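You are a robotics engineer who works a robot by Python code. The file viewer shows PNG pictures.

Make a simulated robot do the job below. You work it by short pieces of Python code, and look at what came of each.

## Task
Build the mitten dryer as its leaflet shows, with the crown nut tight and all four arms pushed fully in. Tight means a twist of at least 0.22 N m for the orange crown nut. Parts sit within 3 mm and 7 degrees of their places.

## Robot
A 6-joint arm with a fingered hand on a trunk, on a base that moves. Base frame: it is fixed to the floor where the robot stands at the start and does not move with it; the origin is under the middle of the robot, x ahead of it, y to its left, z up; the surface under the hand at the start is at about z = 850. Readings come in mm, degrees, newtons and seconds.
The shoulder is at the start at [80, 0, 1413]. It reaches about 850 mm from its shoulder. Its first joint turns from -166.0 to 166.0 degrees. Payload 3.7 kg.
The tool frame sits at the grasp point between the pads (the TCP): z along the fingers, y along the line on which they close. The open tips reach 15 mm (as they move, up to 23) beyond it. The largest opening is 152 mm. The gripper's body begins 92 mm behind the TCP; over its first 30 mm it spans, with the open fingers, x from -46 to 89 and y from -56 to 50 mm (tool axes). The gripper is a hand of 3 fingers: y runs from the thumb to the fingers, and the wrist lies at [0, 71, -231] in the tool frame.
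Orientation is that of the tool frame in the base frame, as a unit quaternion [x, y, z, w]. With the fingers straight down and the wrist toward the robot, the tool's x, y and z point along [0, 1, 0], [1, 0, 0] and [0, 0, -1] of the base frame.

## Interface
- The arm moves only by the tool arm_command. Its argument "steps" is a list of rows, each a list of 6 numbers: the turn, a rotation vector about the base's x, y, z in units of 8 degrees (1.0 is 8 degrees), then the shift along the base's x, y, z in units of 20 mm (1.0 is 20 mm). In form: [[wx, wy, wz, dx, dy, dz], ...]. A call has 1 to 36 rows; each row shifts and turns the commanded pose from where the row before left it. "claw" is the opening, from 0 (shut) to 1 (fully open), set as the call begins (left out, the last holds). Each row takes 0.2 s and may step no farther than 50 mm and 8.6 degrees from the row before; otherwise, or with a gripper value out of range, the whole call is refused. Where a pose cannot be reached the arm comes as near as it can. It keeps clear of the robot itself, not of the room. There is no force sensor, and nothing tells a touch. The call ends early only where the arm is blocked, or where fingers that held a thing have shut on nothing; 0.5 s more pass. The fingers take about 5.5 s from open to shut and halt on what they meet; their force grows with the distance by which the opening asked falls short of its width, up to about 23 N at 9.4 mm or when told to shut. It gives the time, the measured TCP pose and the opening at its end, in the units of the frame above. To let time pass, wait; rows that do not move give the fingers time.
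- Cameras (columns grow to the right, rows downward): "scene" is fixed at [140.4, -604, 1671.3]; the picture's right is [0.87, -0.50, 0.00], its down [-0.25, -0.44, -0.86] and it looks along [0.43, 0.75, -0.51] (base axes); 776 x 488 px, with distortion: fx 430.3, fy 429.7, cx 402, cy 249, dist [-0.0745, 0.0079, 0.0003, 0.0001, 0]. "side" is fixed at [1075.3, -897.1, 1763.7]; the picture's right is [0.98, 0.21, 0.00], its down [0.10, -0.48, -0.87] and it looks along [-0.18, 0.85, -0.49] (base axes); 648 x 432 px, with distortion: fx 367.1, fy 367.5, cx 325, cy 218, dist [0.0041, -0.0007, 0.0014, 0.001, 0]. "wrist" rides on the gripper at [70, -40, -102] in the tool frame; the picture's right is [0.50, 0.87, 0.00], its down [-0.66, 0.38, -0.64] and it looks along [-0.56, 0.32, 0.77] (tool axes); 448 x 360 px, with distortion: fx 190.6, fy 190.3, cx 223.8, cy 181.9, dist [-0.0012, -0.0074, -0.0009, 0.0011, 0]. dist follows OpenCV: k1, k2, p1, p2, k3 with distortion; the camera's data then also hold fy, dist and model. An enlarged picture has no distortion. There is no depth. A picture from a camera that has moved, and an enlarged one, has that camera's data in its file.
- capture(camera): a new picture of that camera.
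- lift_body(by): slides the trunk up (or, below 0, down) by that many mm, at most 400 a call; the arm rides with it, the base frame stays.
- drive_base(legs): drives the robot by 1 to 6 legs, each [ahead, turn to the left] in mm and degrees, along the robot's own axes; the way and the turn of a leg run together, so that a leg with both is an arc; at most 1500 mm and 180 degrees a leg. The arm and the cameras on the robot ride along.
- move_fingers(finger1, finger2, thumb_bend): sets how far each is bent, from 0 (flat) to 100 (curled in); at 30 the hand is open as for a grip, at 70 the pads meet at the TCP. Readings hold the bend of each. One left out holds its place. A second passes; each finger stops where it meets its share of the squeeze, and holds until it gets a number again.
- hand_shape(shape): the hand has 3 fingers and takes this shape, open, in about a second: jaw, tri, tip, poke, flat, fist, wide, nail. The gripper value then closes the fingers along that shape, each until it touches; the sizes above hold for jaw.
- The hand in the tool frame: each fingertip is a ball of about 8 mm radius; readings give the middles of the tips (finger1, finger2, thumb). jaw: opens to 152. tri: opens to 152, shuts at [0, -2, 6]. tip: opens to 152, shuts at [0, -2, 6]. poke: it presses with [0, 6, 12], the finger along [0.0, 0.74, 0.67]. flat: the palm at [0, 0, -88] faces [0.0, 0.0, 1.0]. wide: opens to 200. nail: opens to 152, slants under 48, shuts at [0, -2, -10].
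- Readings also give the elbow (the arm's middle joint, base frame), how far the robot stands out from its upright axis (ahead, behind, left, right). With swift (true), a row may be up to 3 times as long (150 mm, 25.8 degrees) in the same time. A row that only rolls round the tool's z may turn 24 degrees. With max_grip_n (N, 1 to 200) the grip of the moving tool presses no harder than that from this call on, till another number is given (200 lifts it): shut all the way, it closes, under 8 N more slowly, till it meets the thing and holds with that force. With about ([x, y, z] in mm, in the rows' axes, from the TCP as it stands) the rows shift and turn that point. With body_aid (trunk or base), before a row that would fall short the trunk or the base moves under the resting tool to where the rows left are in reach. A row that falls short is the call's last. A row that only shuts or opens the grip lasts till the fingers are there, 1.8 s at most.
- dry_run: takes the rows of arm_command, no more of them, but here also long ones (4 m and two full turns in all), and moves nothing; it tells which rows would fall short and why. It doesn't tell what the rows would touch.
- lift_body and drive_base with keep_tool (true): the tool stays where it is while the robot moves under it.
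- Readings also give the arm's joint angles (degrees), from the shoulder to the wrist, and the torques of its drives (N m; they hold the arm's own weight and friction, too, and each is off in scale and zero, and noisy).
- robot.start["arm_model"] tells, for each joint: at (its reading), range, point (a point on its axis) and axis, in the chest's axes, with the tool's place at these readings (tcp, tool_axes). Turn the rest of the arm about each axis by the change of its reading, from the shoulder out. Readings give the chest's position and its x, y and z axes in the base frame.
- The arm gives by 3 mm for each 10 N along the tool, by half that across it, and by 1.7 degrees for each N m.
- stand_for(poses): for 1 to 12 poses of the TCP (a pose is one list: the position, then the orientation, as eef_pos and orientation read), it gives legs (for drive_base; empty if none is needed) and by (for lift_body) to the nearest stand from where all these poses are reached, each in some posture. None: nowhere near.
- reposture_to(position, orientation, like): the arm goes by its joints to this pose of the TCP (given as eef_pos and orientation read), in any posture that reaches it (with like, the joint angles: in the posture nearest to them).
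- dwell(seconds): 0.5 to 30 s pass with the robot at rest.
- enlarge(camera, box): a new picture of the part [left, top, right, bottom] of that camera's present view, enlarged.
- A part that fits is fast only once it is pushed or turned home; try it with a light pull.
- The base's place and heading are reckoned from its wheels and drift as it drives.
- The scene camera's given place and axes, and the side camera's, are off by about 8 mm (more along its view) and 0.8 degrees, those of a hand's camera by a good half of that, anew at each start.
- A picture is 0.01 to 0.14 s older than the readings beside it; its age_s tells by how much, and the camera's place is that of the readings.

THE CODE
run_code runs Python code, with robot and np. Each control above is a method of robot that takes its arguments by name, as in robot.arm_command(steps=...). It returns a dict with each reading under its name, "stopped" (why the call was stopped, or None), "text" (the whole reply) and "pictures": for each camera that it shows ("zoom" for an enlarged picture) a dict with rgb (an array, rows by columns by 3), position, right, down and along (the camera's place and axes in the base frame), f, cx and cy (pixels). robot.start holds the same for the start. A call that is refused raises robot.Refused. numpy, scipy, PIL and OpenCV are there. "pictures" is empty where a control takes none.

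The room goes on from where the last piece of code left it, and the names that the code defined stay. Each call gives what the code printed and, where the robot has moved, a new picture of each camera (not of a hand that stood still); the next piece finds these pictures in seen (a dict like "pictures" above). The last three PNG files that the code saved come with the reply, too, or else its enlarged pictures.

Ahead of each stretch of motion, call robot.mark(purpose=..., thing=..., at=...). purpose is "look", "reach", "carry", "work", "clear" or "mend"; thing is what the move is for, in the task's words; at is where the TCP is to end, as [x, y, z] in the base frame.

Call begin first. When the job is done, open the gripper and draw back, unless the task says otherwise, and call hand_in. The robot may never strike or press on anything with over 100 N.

Request:
begin()

```text
The code runs in /workdir/runs/start0.
time_s: 0.0
eef_pos: [458.9, 388.1, 1070.2]
orientation: [0.707, 0.708, -0.001, 0.0]
width: 152.1
shape: jaw
bend: [30.0, 30.0, 30.0]
fingertips: [[72.3, 42.6, 6.2], [-72.6, 41.9, 5.9], [0.2, -83.6, 6.2]]
joint angles: [-40.7, 78.4, 0.0, 2.3, 26.7, -111.0, 43.6]
joint torques: [0.68, 22.64, -0.66, 5.93, 0.53, -0.58, 0.11]
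elbow: [338.1, 223.4, 1378.4]
trunk travel left (down, up): [-773.0, 67.0]
robot x, y, heading: [1.2, 0.9, -0.0]
stands out: [592.0, 268.0, 483.0, 304.0]
chest position: [-0.6, 0.7, 1412.9]
chest axes: [[1.0, 0.0, 0.0], [0.0, 1.0, -0.0001], [0.0, 0.0001, 1.0]]
at 0 s; pictures: scene, wrist, side
```

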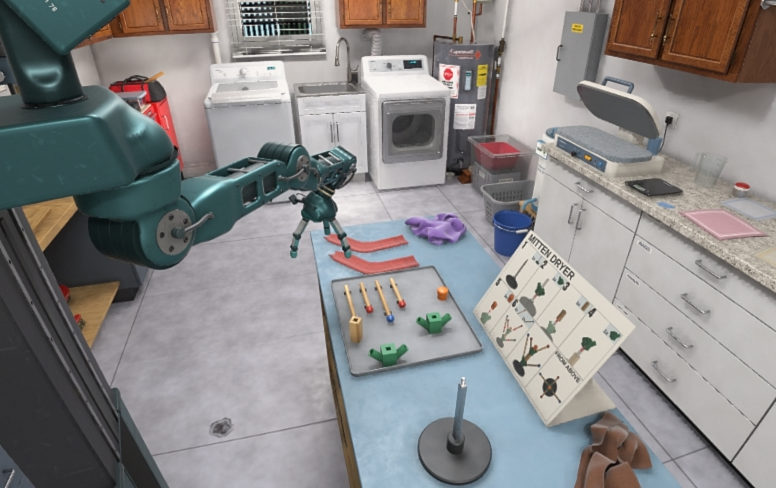

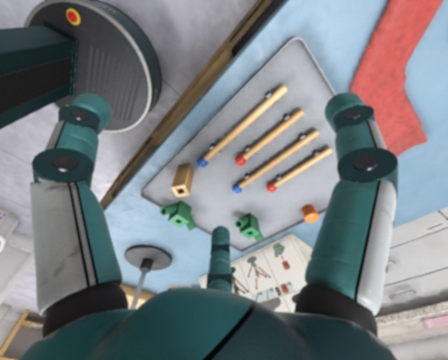

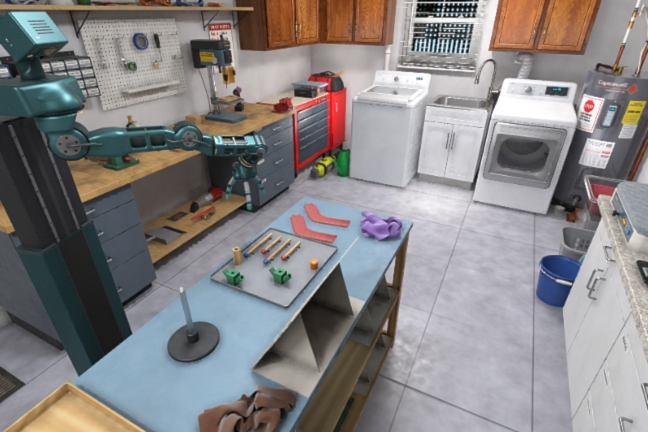

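```python
from PIL import Image
import cv2
def save(p,name,scale=1):
    im=Image.fromarray(p['rgb'] if isinstance(p,dict) else p)
    if scale!=1: im=im.resize((int(im.width*scale),int(im.height*scale)),Image.LANCZOS)
    im.save(name)
print(robot.start.keys())
print(robot.start['arm_model'])
z1=robot.enlarge(camera='scene',box=[465,222,645,432])['pictures']['zoom']
print({k:v for k,v in z1.items() if k!='rgb'}, z1['rgb'].shape)
save(z1,'leaf.png')
z2=robot.enlarge(camera='scene',box=[325,260,490,385])['pictures']['zoom']
save(z2,'tray.png')
z3=robot.enlarge(camera='scene',box=[395,365,515,488])['pictures']['zoom']
save(z3,'post.png')
```

```text
dict_keys(['stopped', 'text', 'time_s', 'eef_pos', 'orientation', 'width', 'shape', 'bend', 'fingertips', 'joint angles', 'joint torques', 'elbow', 'trunk travel left (down, up)', 'robot x, y, heading', 'stands out', 'chest position', 'chest axes', 'pictures', 'arm_model'])
{'at': [-40.75, 78.35, 0.0, 2.29, 26.69, -110.98, 43.61], 'range': [[-164.0, 164.0], [-66.0, 124.0], [0.0, 0.0], [2.0, 147.0], [-164.0, 164.0], [-115.0, 55.0], [-172.0, 172.0]], 'point': [[79.9, -0.2, 98.3], [80.0, -0.2, 0.1], [155.9, 65.3, -20.6], [338.6, 222.6, -34.5], [396.8, 272.8, -82.7], [529.9, 387.4, -111.6], [484.8, 387.3, -165.1]], 'axis': [[0.0, 0.0001, -1.0], [0.6527, -0.7576, -0.0001], [0.0, 0.0, 0.0], [0.6527, -0.7576, -0.0001], [0.7475, 0.644, -0.1624], [0.5279, -0.7245, -0.4433], [-0.6441, -0.0013, -0.7649]], 'slides': [False, False, False, False, False, False, False], 'tcp': [458.8, 387.1, -342.0], 'tool_axes': [[-0.0004, 1.0, -0.0014], [1.0, 0.0004, -0.0018], [-0.0018, -0.0014, -1.0]]}
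{'position': array([ 140.4, -604. , 1671.3]), 'right': array([ 0.8673, -0.4977,  0.    ]), 'down': array([-0.2538, -0.4422, -0.8602]), 'along': array([ 0.4281,  0.7461, -0.5099]), 'f': 961.5, 'cx': 35.3, 'cy': 61.9, 'age_s': 0.071} (487, 776, 3)
at 0 s; pictures: leaf.png, tray.png, post.png
```

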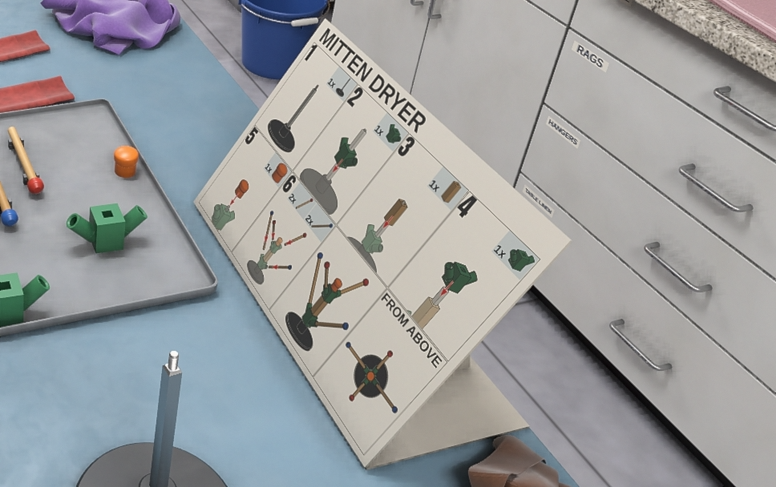

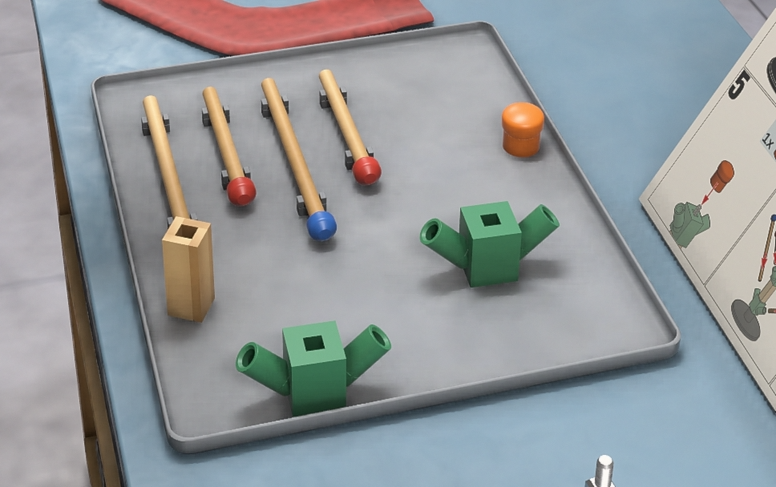

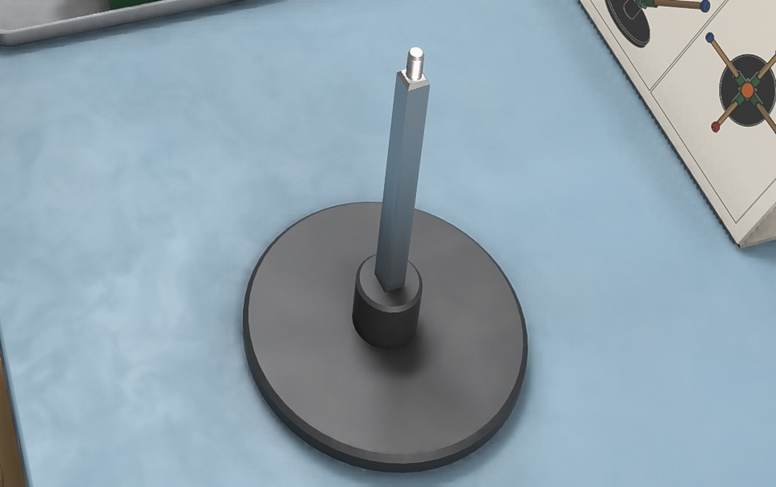

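```python
def ray(p,u,v):
    if 'dist' in p and p.get('dist') is not None:
        K=np.array([[p['f'],0,p['cx']],[0,p.get('fy',p['f']),p['cy']],[0,0,1.]])
        x,y=cv2.undistortPoints(np.array([[[u,v]]],float),K,np.array(p['dist'],float))[0,0]
    else:
        x=(u-p['cx'])/p['f']; y=(v-p['cy'])/p.get('fy',p['f'])
    d=x*np.array(p['right'])+y*np.array(p['down'])+np.array(p['along'])
    return np.array(p['position'],float), d/np.linalg.norm(d)
def proj(p,X):
    X=np.atleast_2d(np.array(X,float))-np.array(p['position'])
    x=X@np.array(p['right']);y=X@np.array(p['down']);z=X@np.array(p['along'])
    x=x/z;y=y/z
    if 'dist' in p and p.get('dist') is not None:
        k1,k2,p1,p2,k3=p['dist'];r2=x*x+y*y;s=1+k1*r2+k2*r2**2+k3*r2**3
        x,y=x*s+2*p1*x*y+p2*(r2+2*x*x), y*s+p1*(r2+2*y*y)+2*p2*x*y
    return np.stack([p['f']*x+p['cx'],p.get('fy',p['f'])*y+p['cy']],-1)
def onz(p,u,v,z):
    o,d=ray(p,u,v);return o+d*(z-o[2])/d[2]
def tri(*obs):
    A=np.zeros((3,3));b=np.zeros(3);rs=[]
    for p,u,v in obs:
        o,d=ray(p,u,v);M=np.eye(3)-np.outer(d,d);A+=M;b+=M@o;rs.append((o,d))
    X=np.linalg.solve(A,b)
    return X,[round(float(np.linalg.norm(np.cross(X-o,d))),1) for o,d in rs]
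def zoom(cam,u,v,k=6):
    W,H={'scene':(776,488),'side':(648,432),'wrist':(448,360)}[cam]
    w,h=W/k/2,H/k/2
    u=min(max(u,w),W-w);v=min(max(v,h),H-h)
    return robot.enlarge(camera=cam,box=[u-w,v-h,u+w,v+h])['pictures']['zoom']
print({k:v for k,v in robot.start['pictures']['scene'].items() if k!='rgb'})
tiles=[zoom('scene',u,v) for u in (530,590) for v in (265,310,355,400)]
# homography from z1
src=np.float32([[325,19],[571,239],[366,468],[195,203]])
W,H=1700,1200
Hm=cv2.getPerspectiveTransform(np.float32([[0,0],[W,0],[W,H],[0,H]]),src)
g=np.stack(np.meshgrid(np.arange(W),np.arange(H)),-1).reshape(-1,1,2).astype(np.float32)
uv=cv2.perspectiveTransform(g,Hm).reshape(-1,2)
D=((uv[:,0:1]-z1['cx'])/z1['f'])*z1['right']+((uv[:,1:2]-z1['cy'])/z1['f'])*z1['down']+z1['along']
acc=np.zeros((H,W,3));wt=np.zeros((H,W,1))
for t in tiles:
    q=proj(t,z1['position']+D*1000).reshape(H,W,2).astype(np.float32)
    im=cv2.remap(t['rgb'],q[...,0],q[...,1],cv2.INTER_CUBIC)
    w=np.clip(np.minimum(np.minimum(q[...,0],775-q[...,0]),np.minimum(q[...,1],486-q[...,1]))-2,0,None)[...,None]**3
    acc+=im*w;wt+=w
leaf=(acc/np.maximum(wt,1e-6)).astype(np.uint8)
save(leaf,'leafrect.png')
```

```text
{'position': array([ 140.4, -604. , 1671.3]), 'right': array([ 0.8673, -0.4977,  0.    ]), 'down': array([-0.2538, -0.4422, -0.8602]), 'along': array([ 0.4281,  0.7461, -0.5099]), 'f': 430.3, 'cx': 402.0, 'cy': 249.0, 'fy': 429.7, 'dist': array([-0.0745,  0.0079,  0.0003,  0.0001,  0.    ]), 'model': 'radial', 'age_s': 0.071}
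at 0 s; pictures: leafrect.png
```

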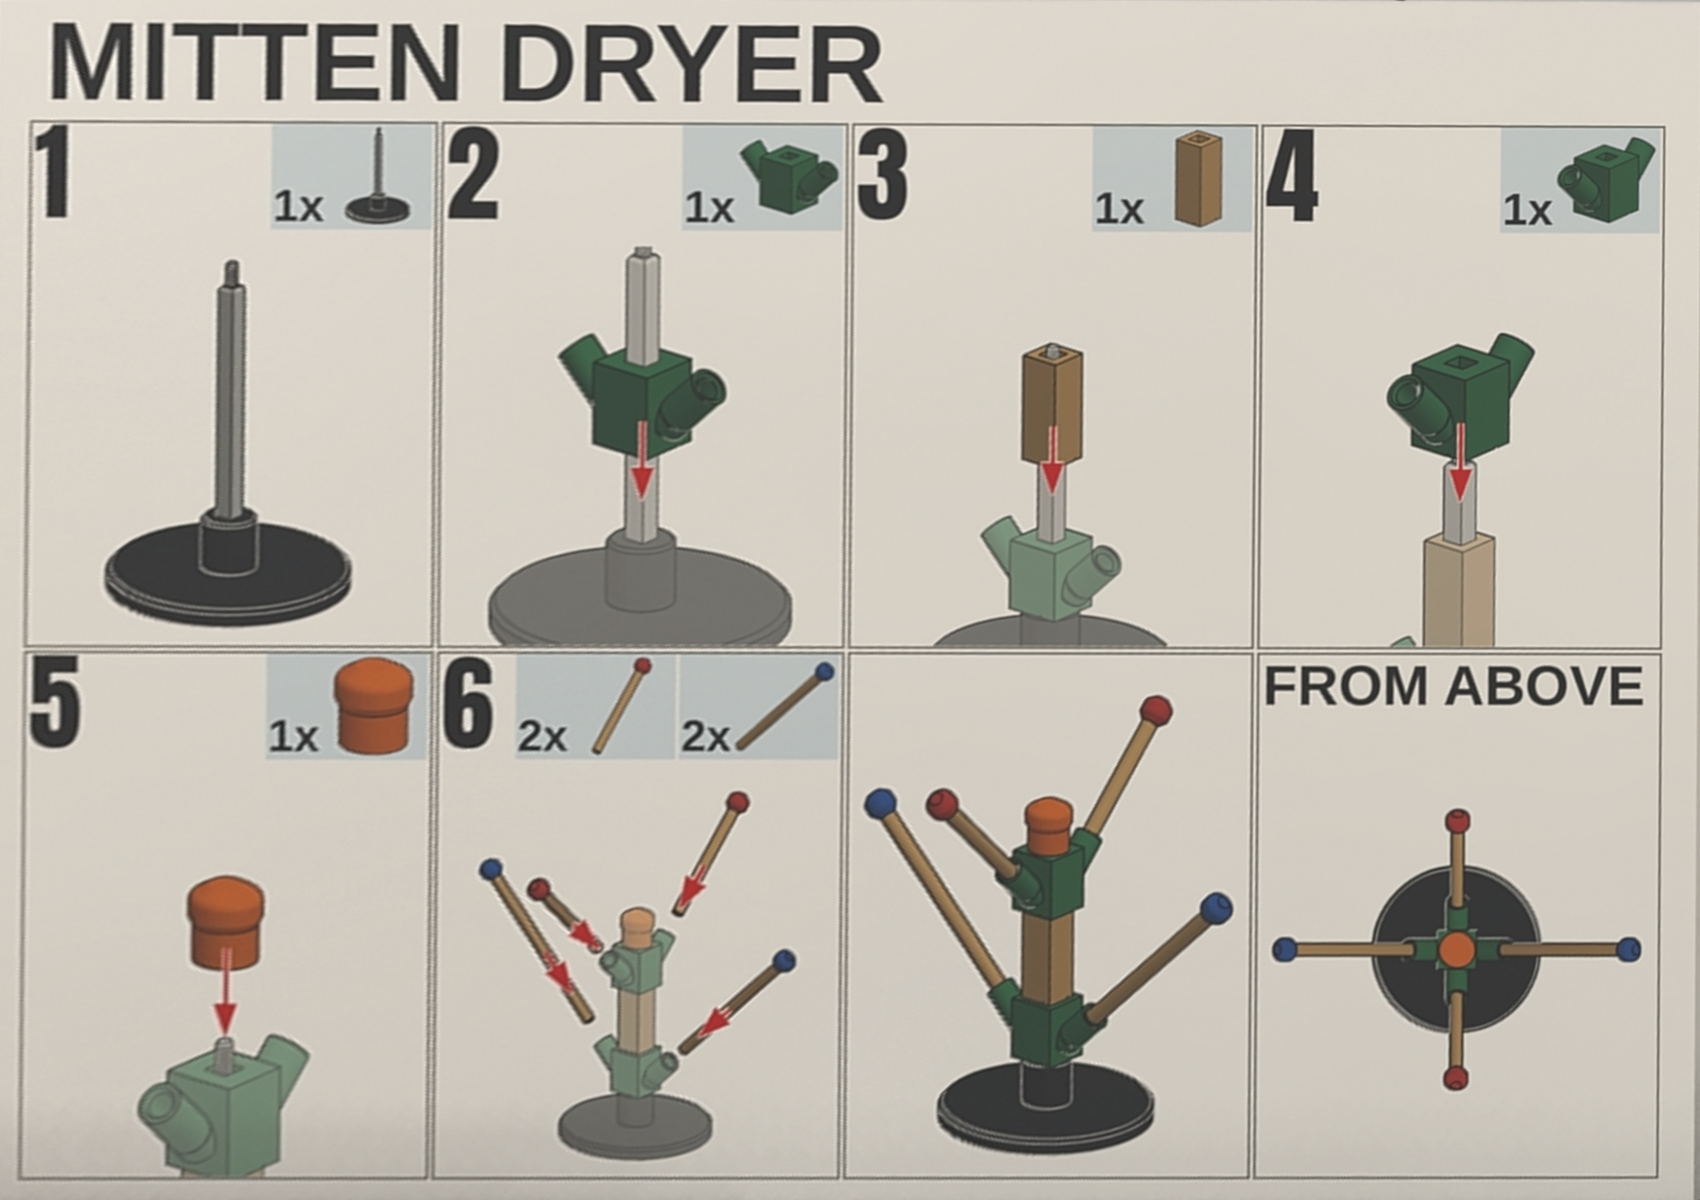

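```python
S_tray1=zoom('scene',385,310); S_tray2=zoom('scene',410,335); S_post=zoom('scene',457,415); S_post2=zoom('scene',457,447)
D_tray=zoom('side',268,265); D_post=zoom('side',193,325,5)
S_hand=zoom('scene',320,225); D_hand=zoom('side',245,185)
W0=robot.start['pictures']['wrist']
W0a=zoom('wrist',255,140,2.5);W0b=zoom('wrist',210,205,4);W0c=zoom('wrist',148,275,4)
save(S_tray1,'a.png',2);save(S_tray2,'b.png',2);save(D_tray,'c.png',2)
```

```text
at 0 s; pictures: a.png, b.png, c.png
```

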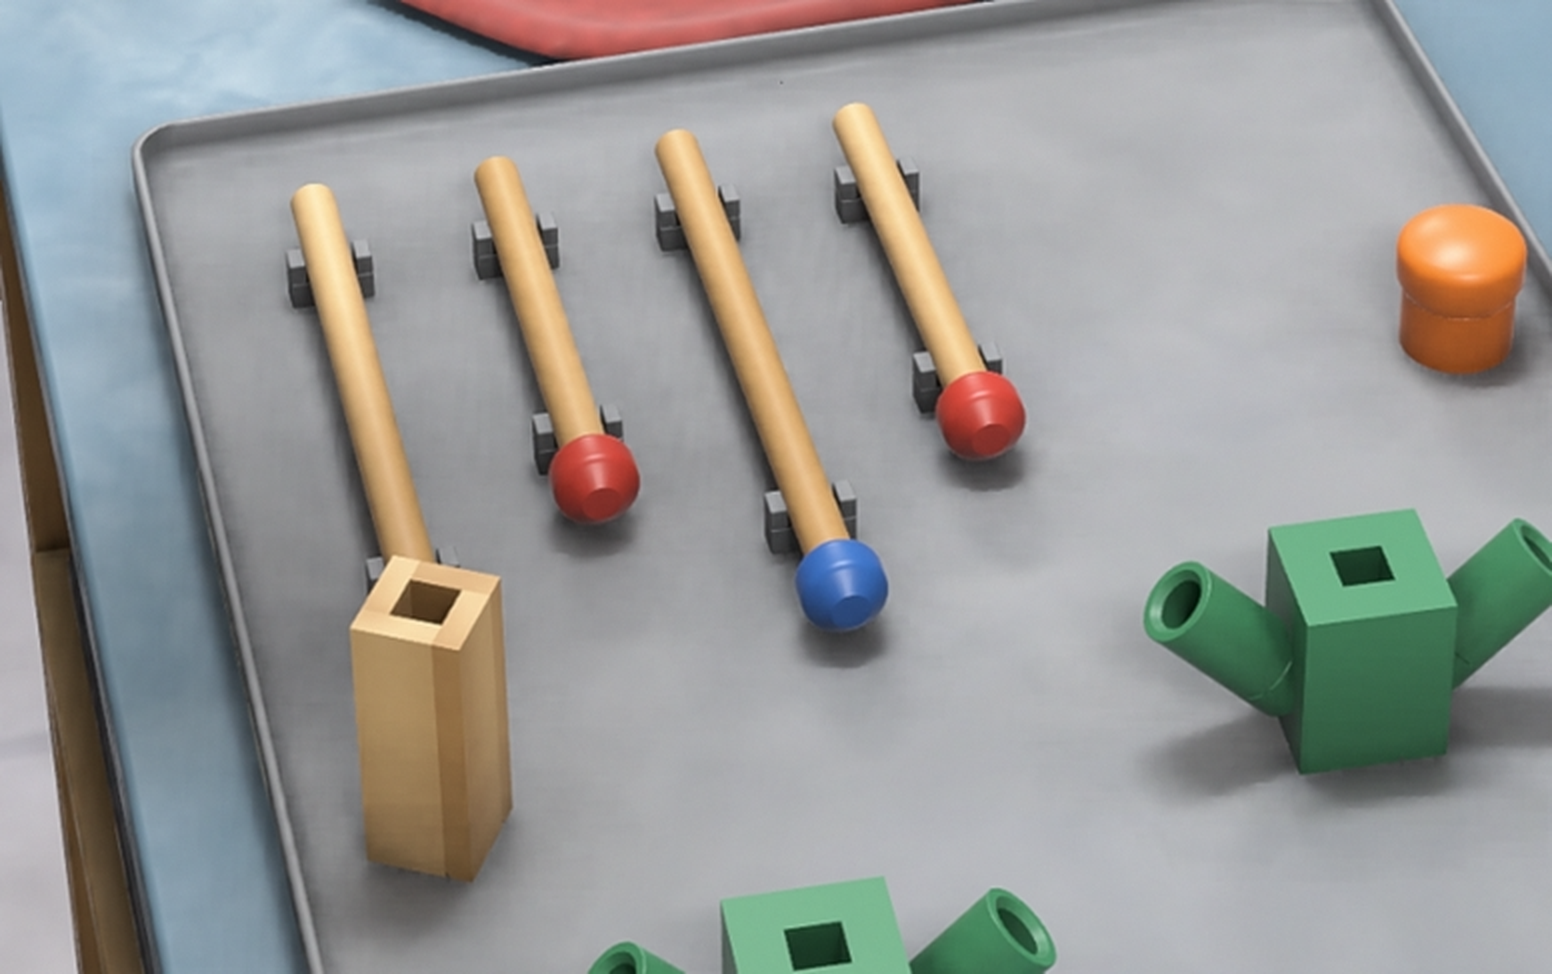

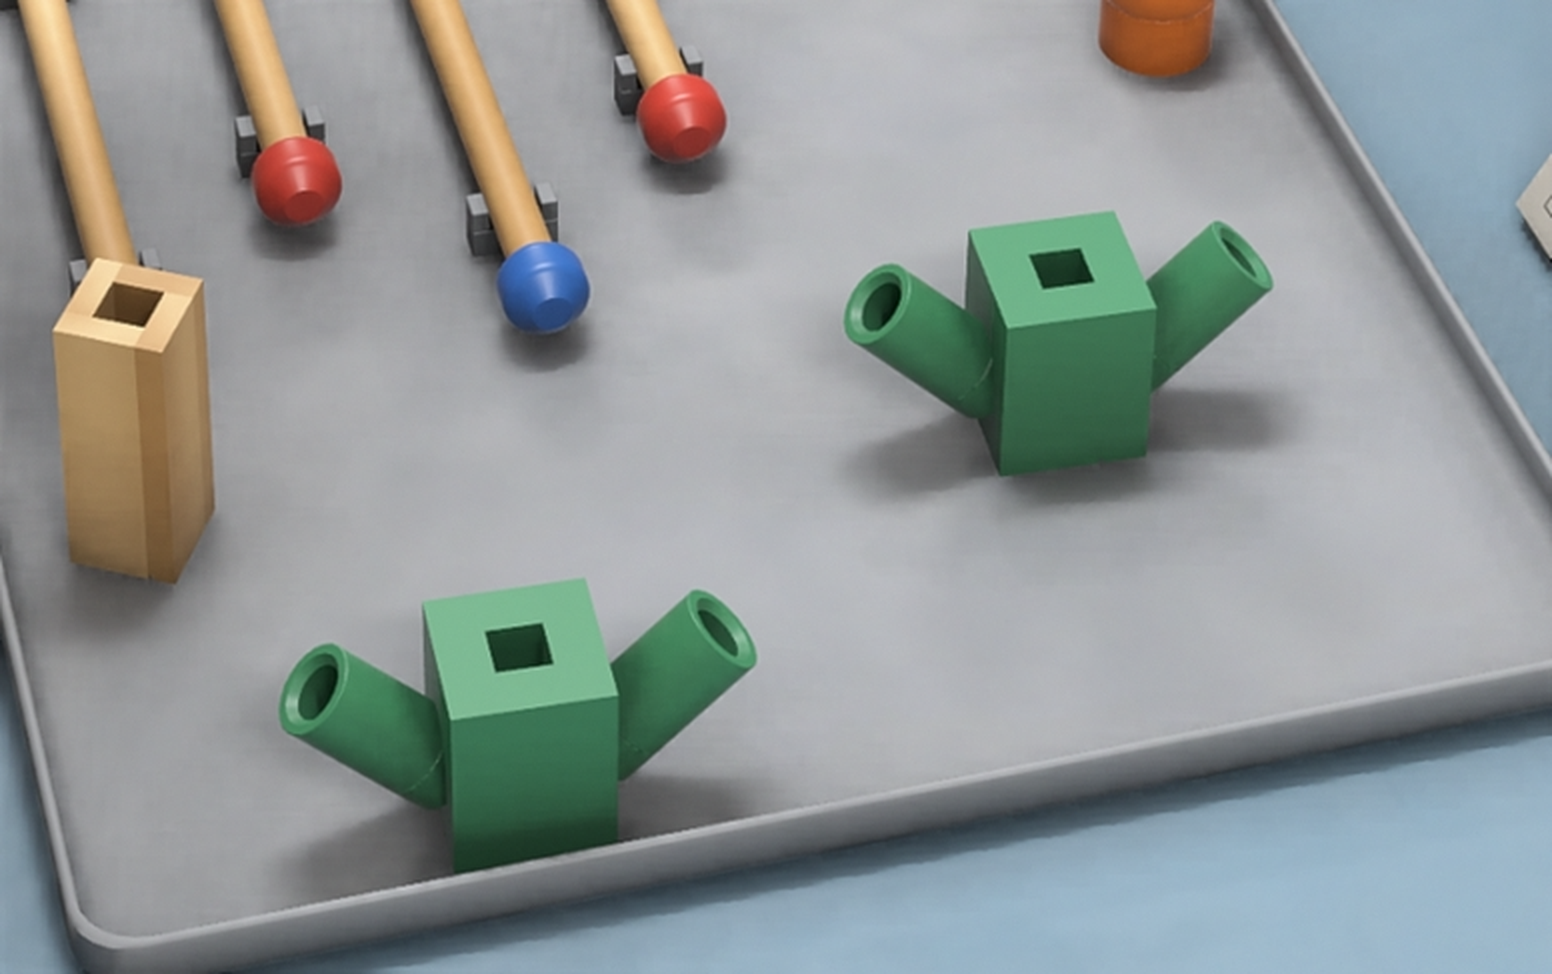

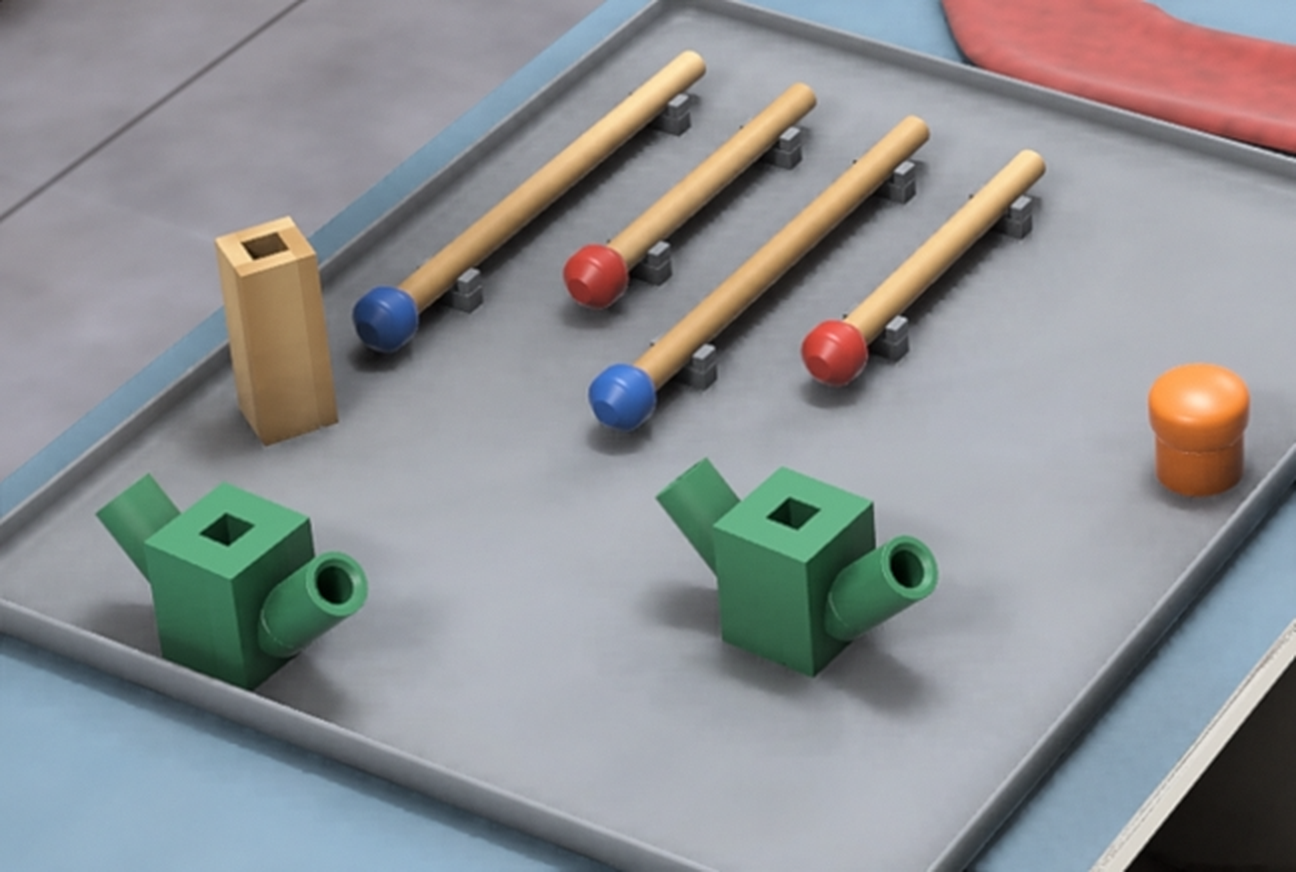

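```python
save(S_post,'a.png',2);save(D_post,'b.png',2);save(S_hand,'c.png',2)
```

```text
at 0 s; pictures: a.png, b.png, c.png
```

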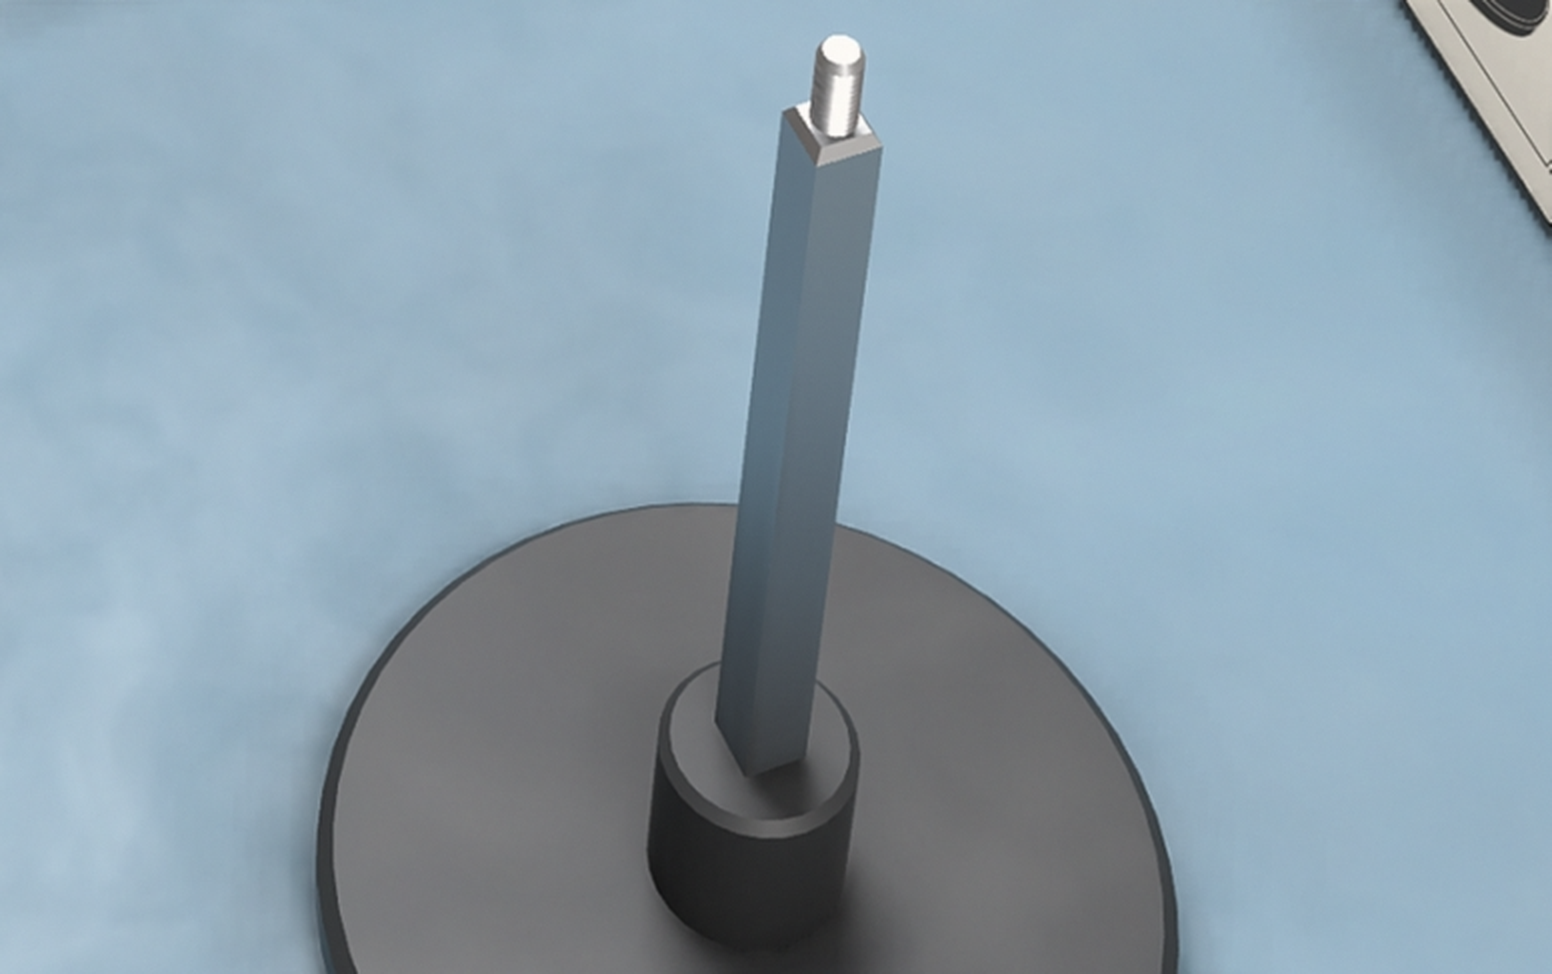

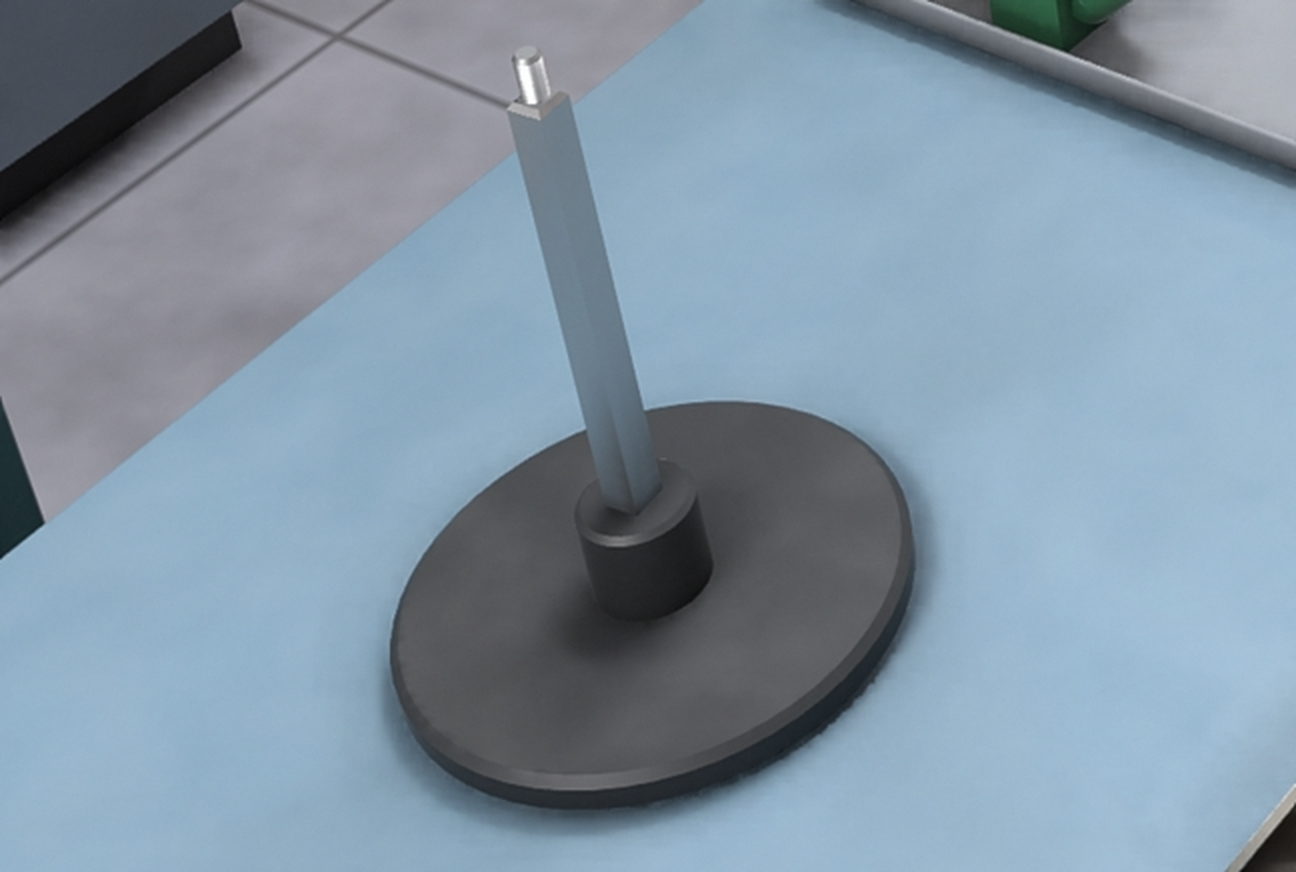

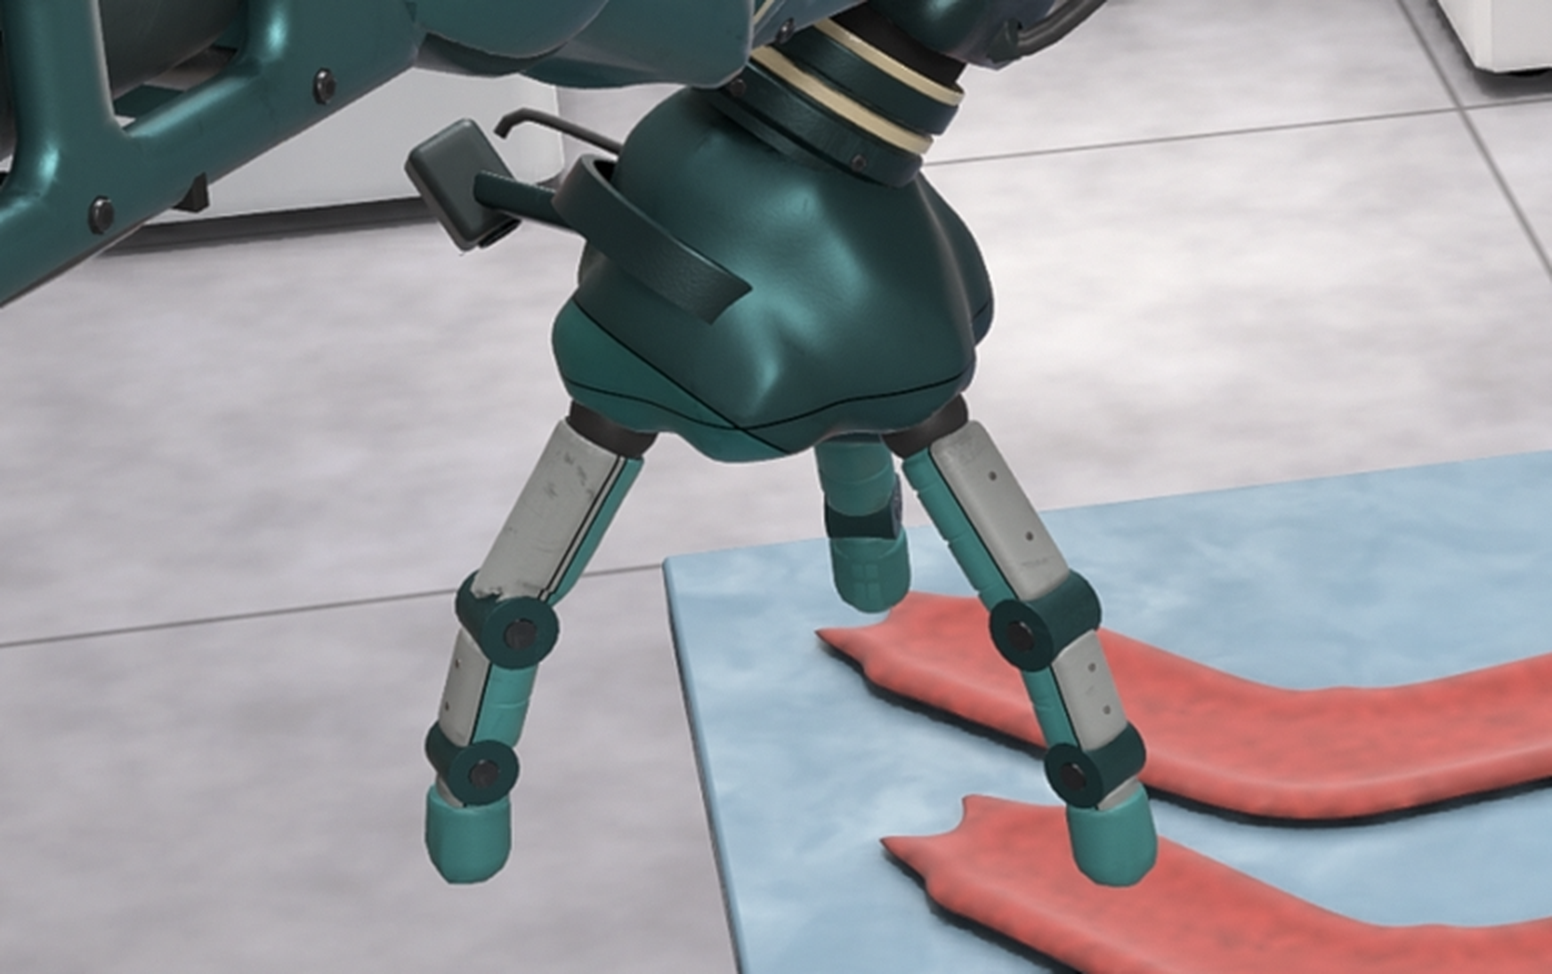

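```python
save(W0a,'a.png',3);save(W0b,'b.png',3);save(D_hand,'c.png',2)
```

```text
at 0 s; pictures: a.png, b.png, c.png
```

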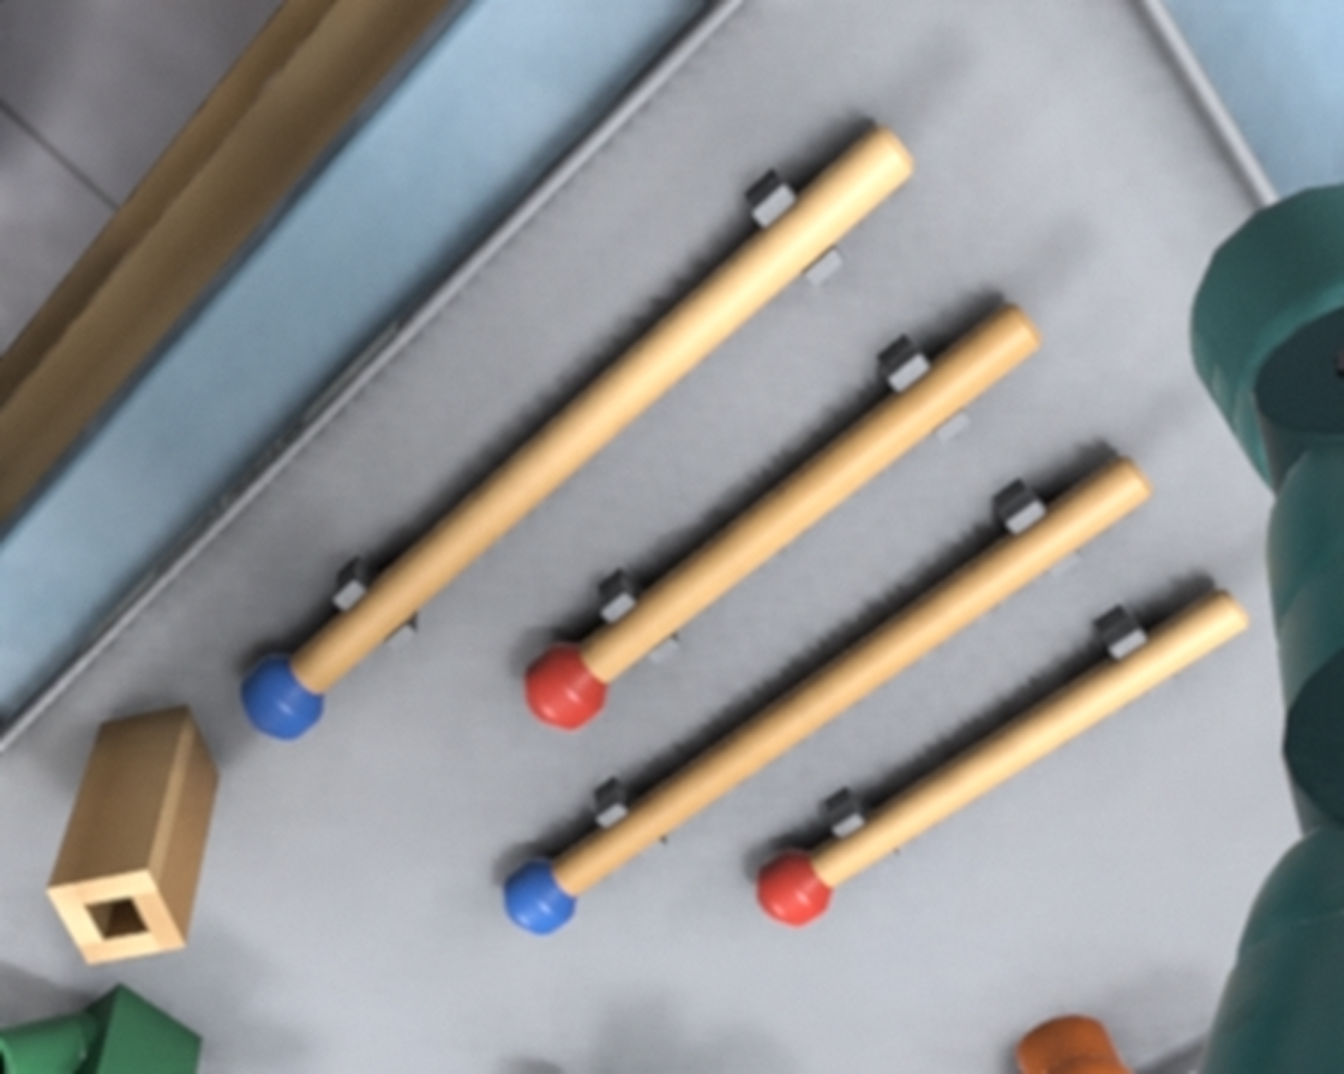

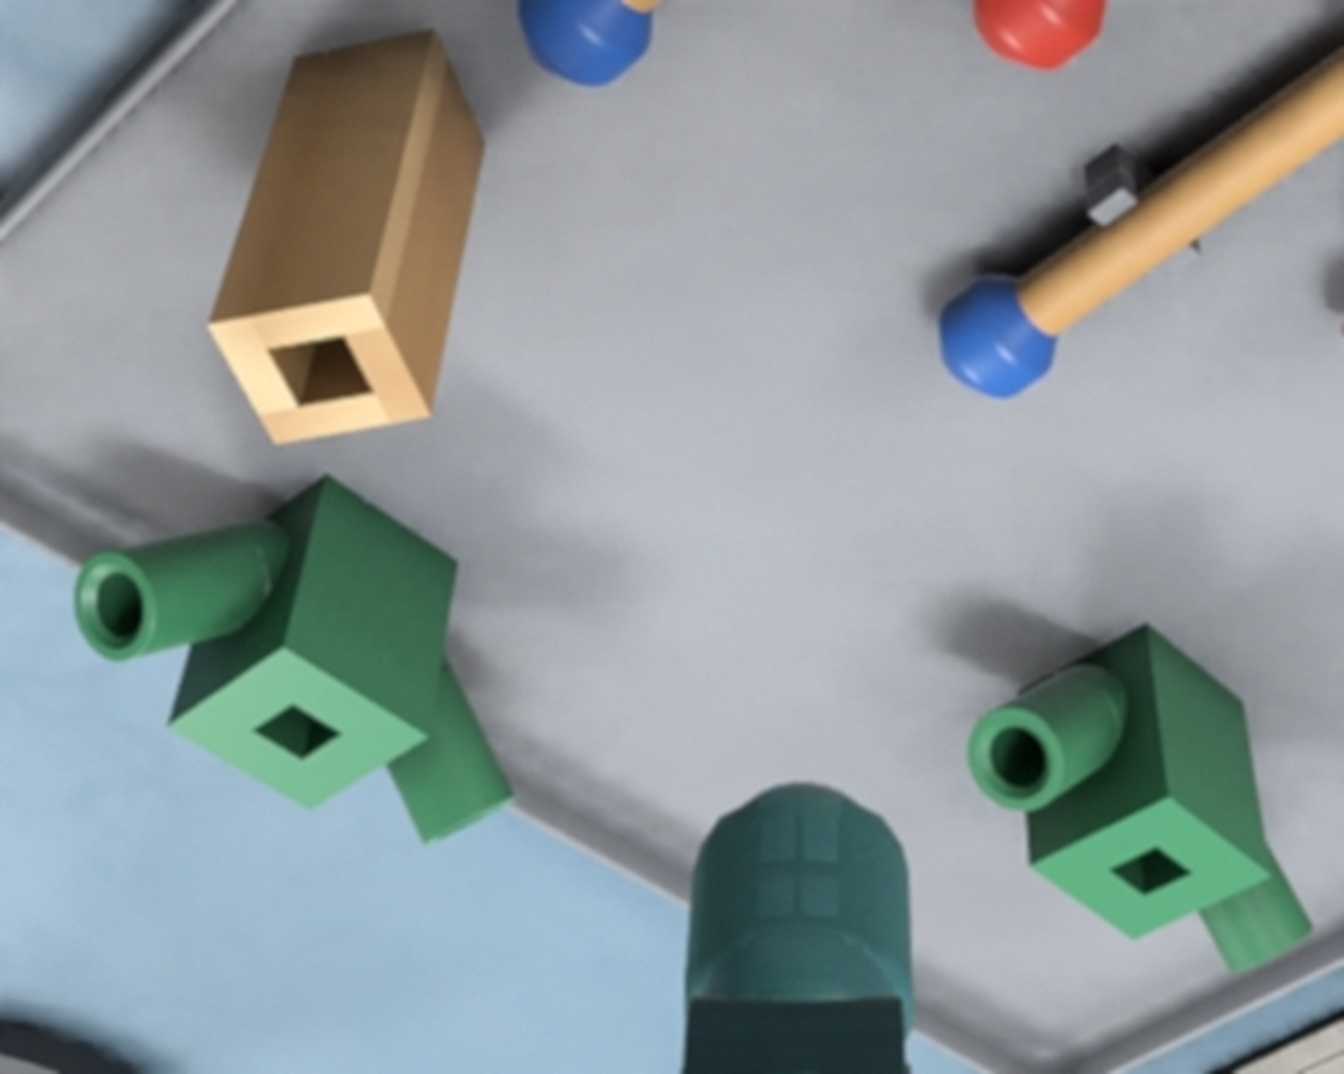

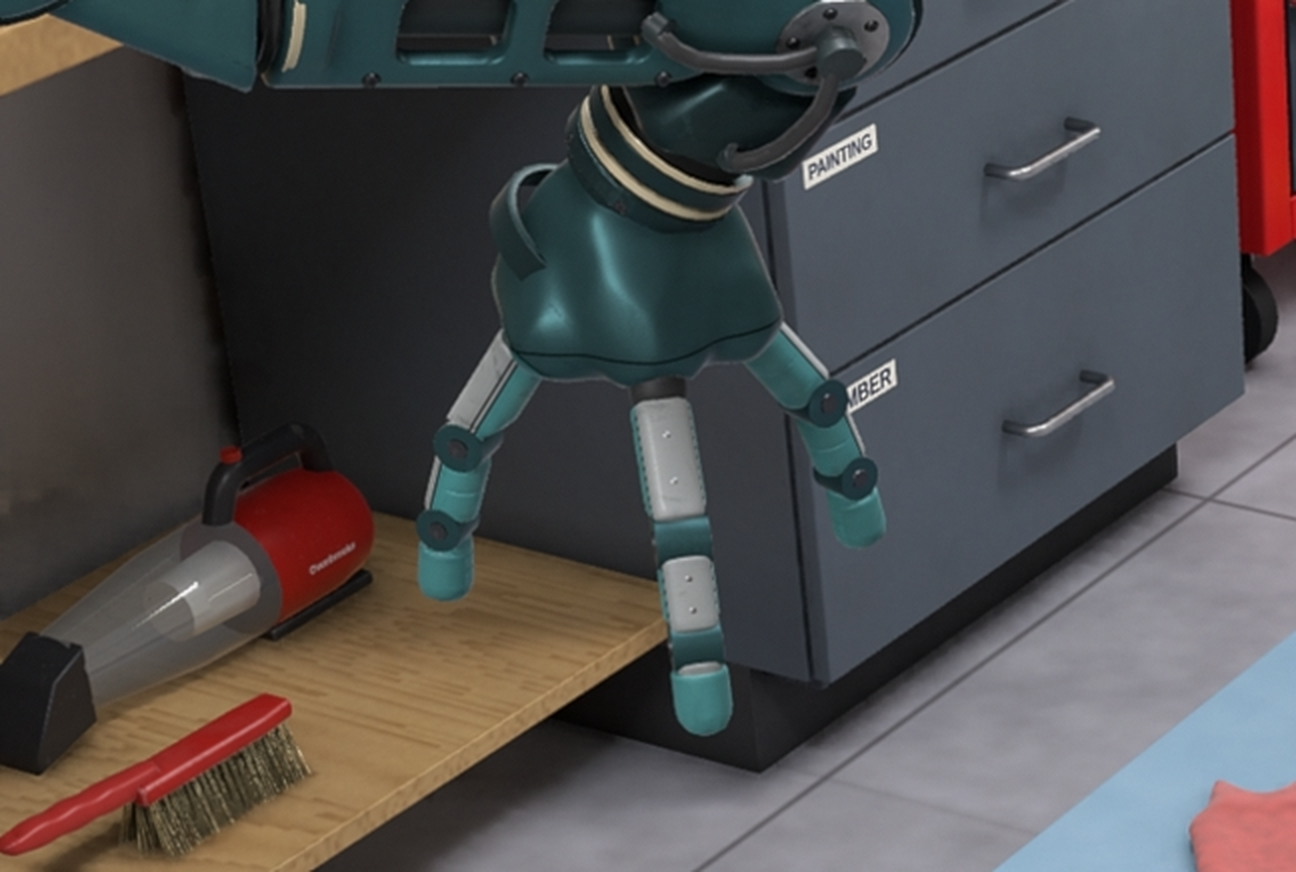

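```python
from scipy.spatial.transform import Rotation as Rot
from scipy.optimize import least_squares
np.set_printoptions(precision=2,suppress=True,linewidth=160)
for p in (S_tray1,S_tray2,S_post,S_post2,S_hand,z1): p['cam']='scene'
for p in (D_tray,D_post,D_hand): p['cam']='side'
for p in (W0,W0a,W0b,W0c): p['cam']='wrist'
_zoom=zoom
def zoom(cam,u,v,k=6):
    p=_zoom(cam,u,v,k);p['cam']=cam;return p
CAL={c:np.zeros(6) for c in ('scene','side','wrist')}
def cor(p,cal=None):
    c=(cal or CAL)[p['cam']]
    if '_R' not in p:
        R=np.stack([p['right'],p['down'],p['along']],1);U,_,Vt=np.linalg.svd(R);p['_R']=U@Vt
    R=p['_R'];R2=R@Rot.from_rotvec(np.radians(c[3:])).as_matrix()
    q=dict(p);q['position']=p['position']+R@c[:3];q['right'],q['down'],q['along']=R2.T
    return q
def Tof(r):
    T=np.eye(4);T[:3,:3]=Rot.from_quat(r['orientation']).as_matrix();T[:3,3]=r['eef_pos'];return T
def app(T,X): return np.array(X,float)@T[:3,:3].T+T[:3,3]
def px(u,v,s): return ((u+.5)/s-.5,(v+.5)/s-.5)
for nm,p,s,pts in [('S',S_tray2,2,[(95,258),(204,279),(163,352),(53,330)]),('D',D_tray,2,[(216,238),(290,217),(315,254),(240,276)]),('W',W0b,3,[(209,324),(370,294),(431,415),(276,444)])]:
    print(nm,np.array([onz(p,*px(u,v,s),922) for u,v in pts]))
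T0=Tof(robot.start);tips=app(T0,robot.start['fingertips']);print(tips)
print(proj(S_hand,tips)*2,proj(D_hand,tips)*2,proj(W0,tips))
print({k:v for k,v in W0b.items() if k!='rgb'})
W0d=zoom('wrist',140,290,6)
S_far=zoom('scene',410,120,4);D_far=zoom('side',520,160,4)
save(W0c,'a.png',3);save(S_far,'b.png',2);save(D_far,'c.png',2)
```

```text
S [[475.98 250.15 922.  ]
 [494.43 231.01 922.  ]
 [475.74 212.74 922.  ]
 [457.47 231.85 922.  ]]
D [[442.89 244.1  922.  ]
 [462.28 261.38 922.  ]
 [479.81 242.1  922.  ]
 [460.46 224.57 922.  ]]
W [[449.28 216.71 922.  ]
 [467.65 234.21 922.  ]
 [485.25 216.01 922.  ]
 [466.93 198.11 922.  ]]
[[ 501.39  460.45 1063.84]
 [ 500.89  315.55 1064.34]
 [ 375.29  388.17 1064.12]]
[[ 879.1   613.89]
 [1113.69  880.98]
 [ 472.03  880.75]] [[845.07 565.26]
 [690.02 747.49]
 [437.04 618.97]] [[352.47 111.05]
 [224.28 237.59]
 [ 98.27 110.06]]
{'position': array([ 418.4,  457.6, 1173.4]), 'right': array([ 0.87,  0.5 , -0.  ]), 'down': array([ 0.38, -0.66,  0.64]), 'along': array([ 0.32, -0.56, -0.77]), 'f': 756.8, 'cx': 279.2, 'cy': 86.9, 'age_s': 0.036, 'cam': 'wrist'}
at 0 s; pictures: a.png, b.png, c.png
```

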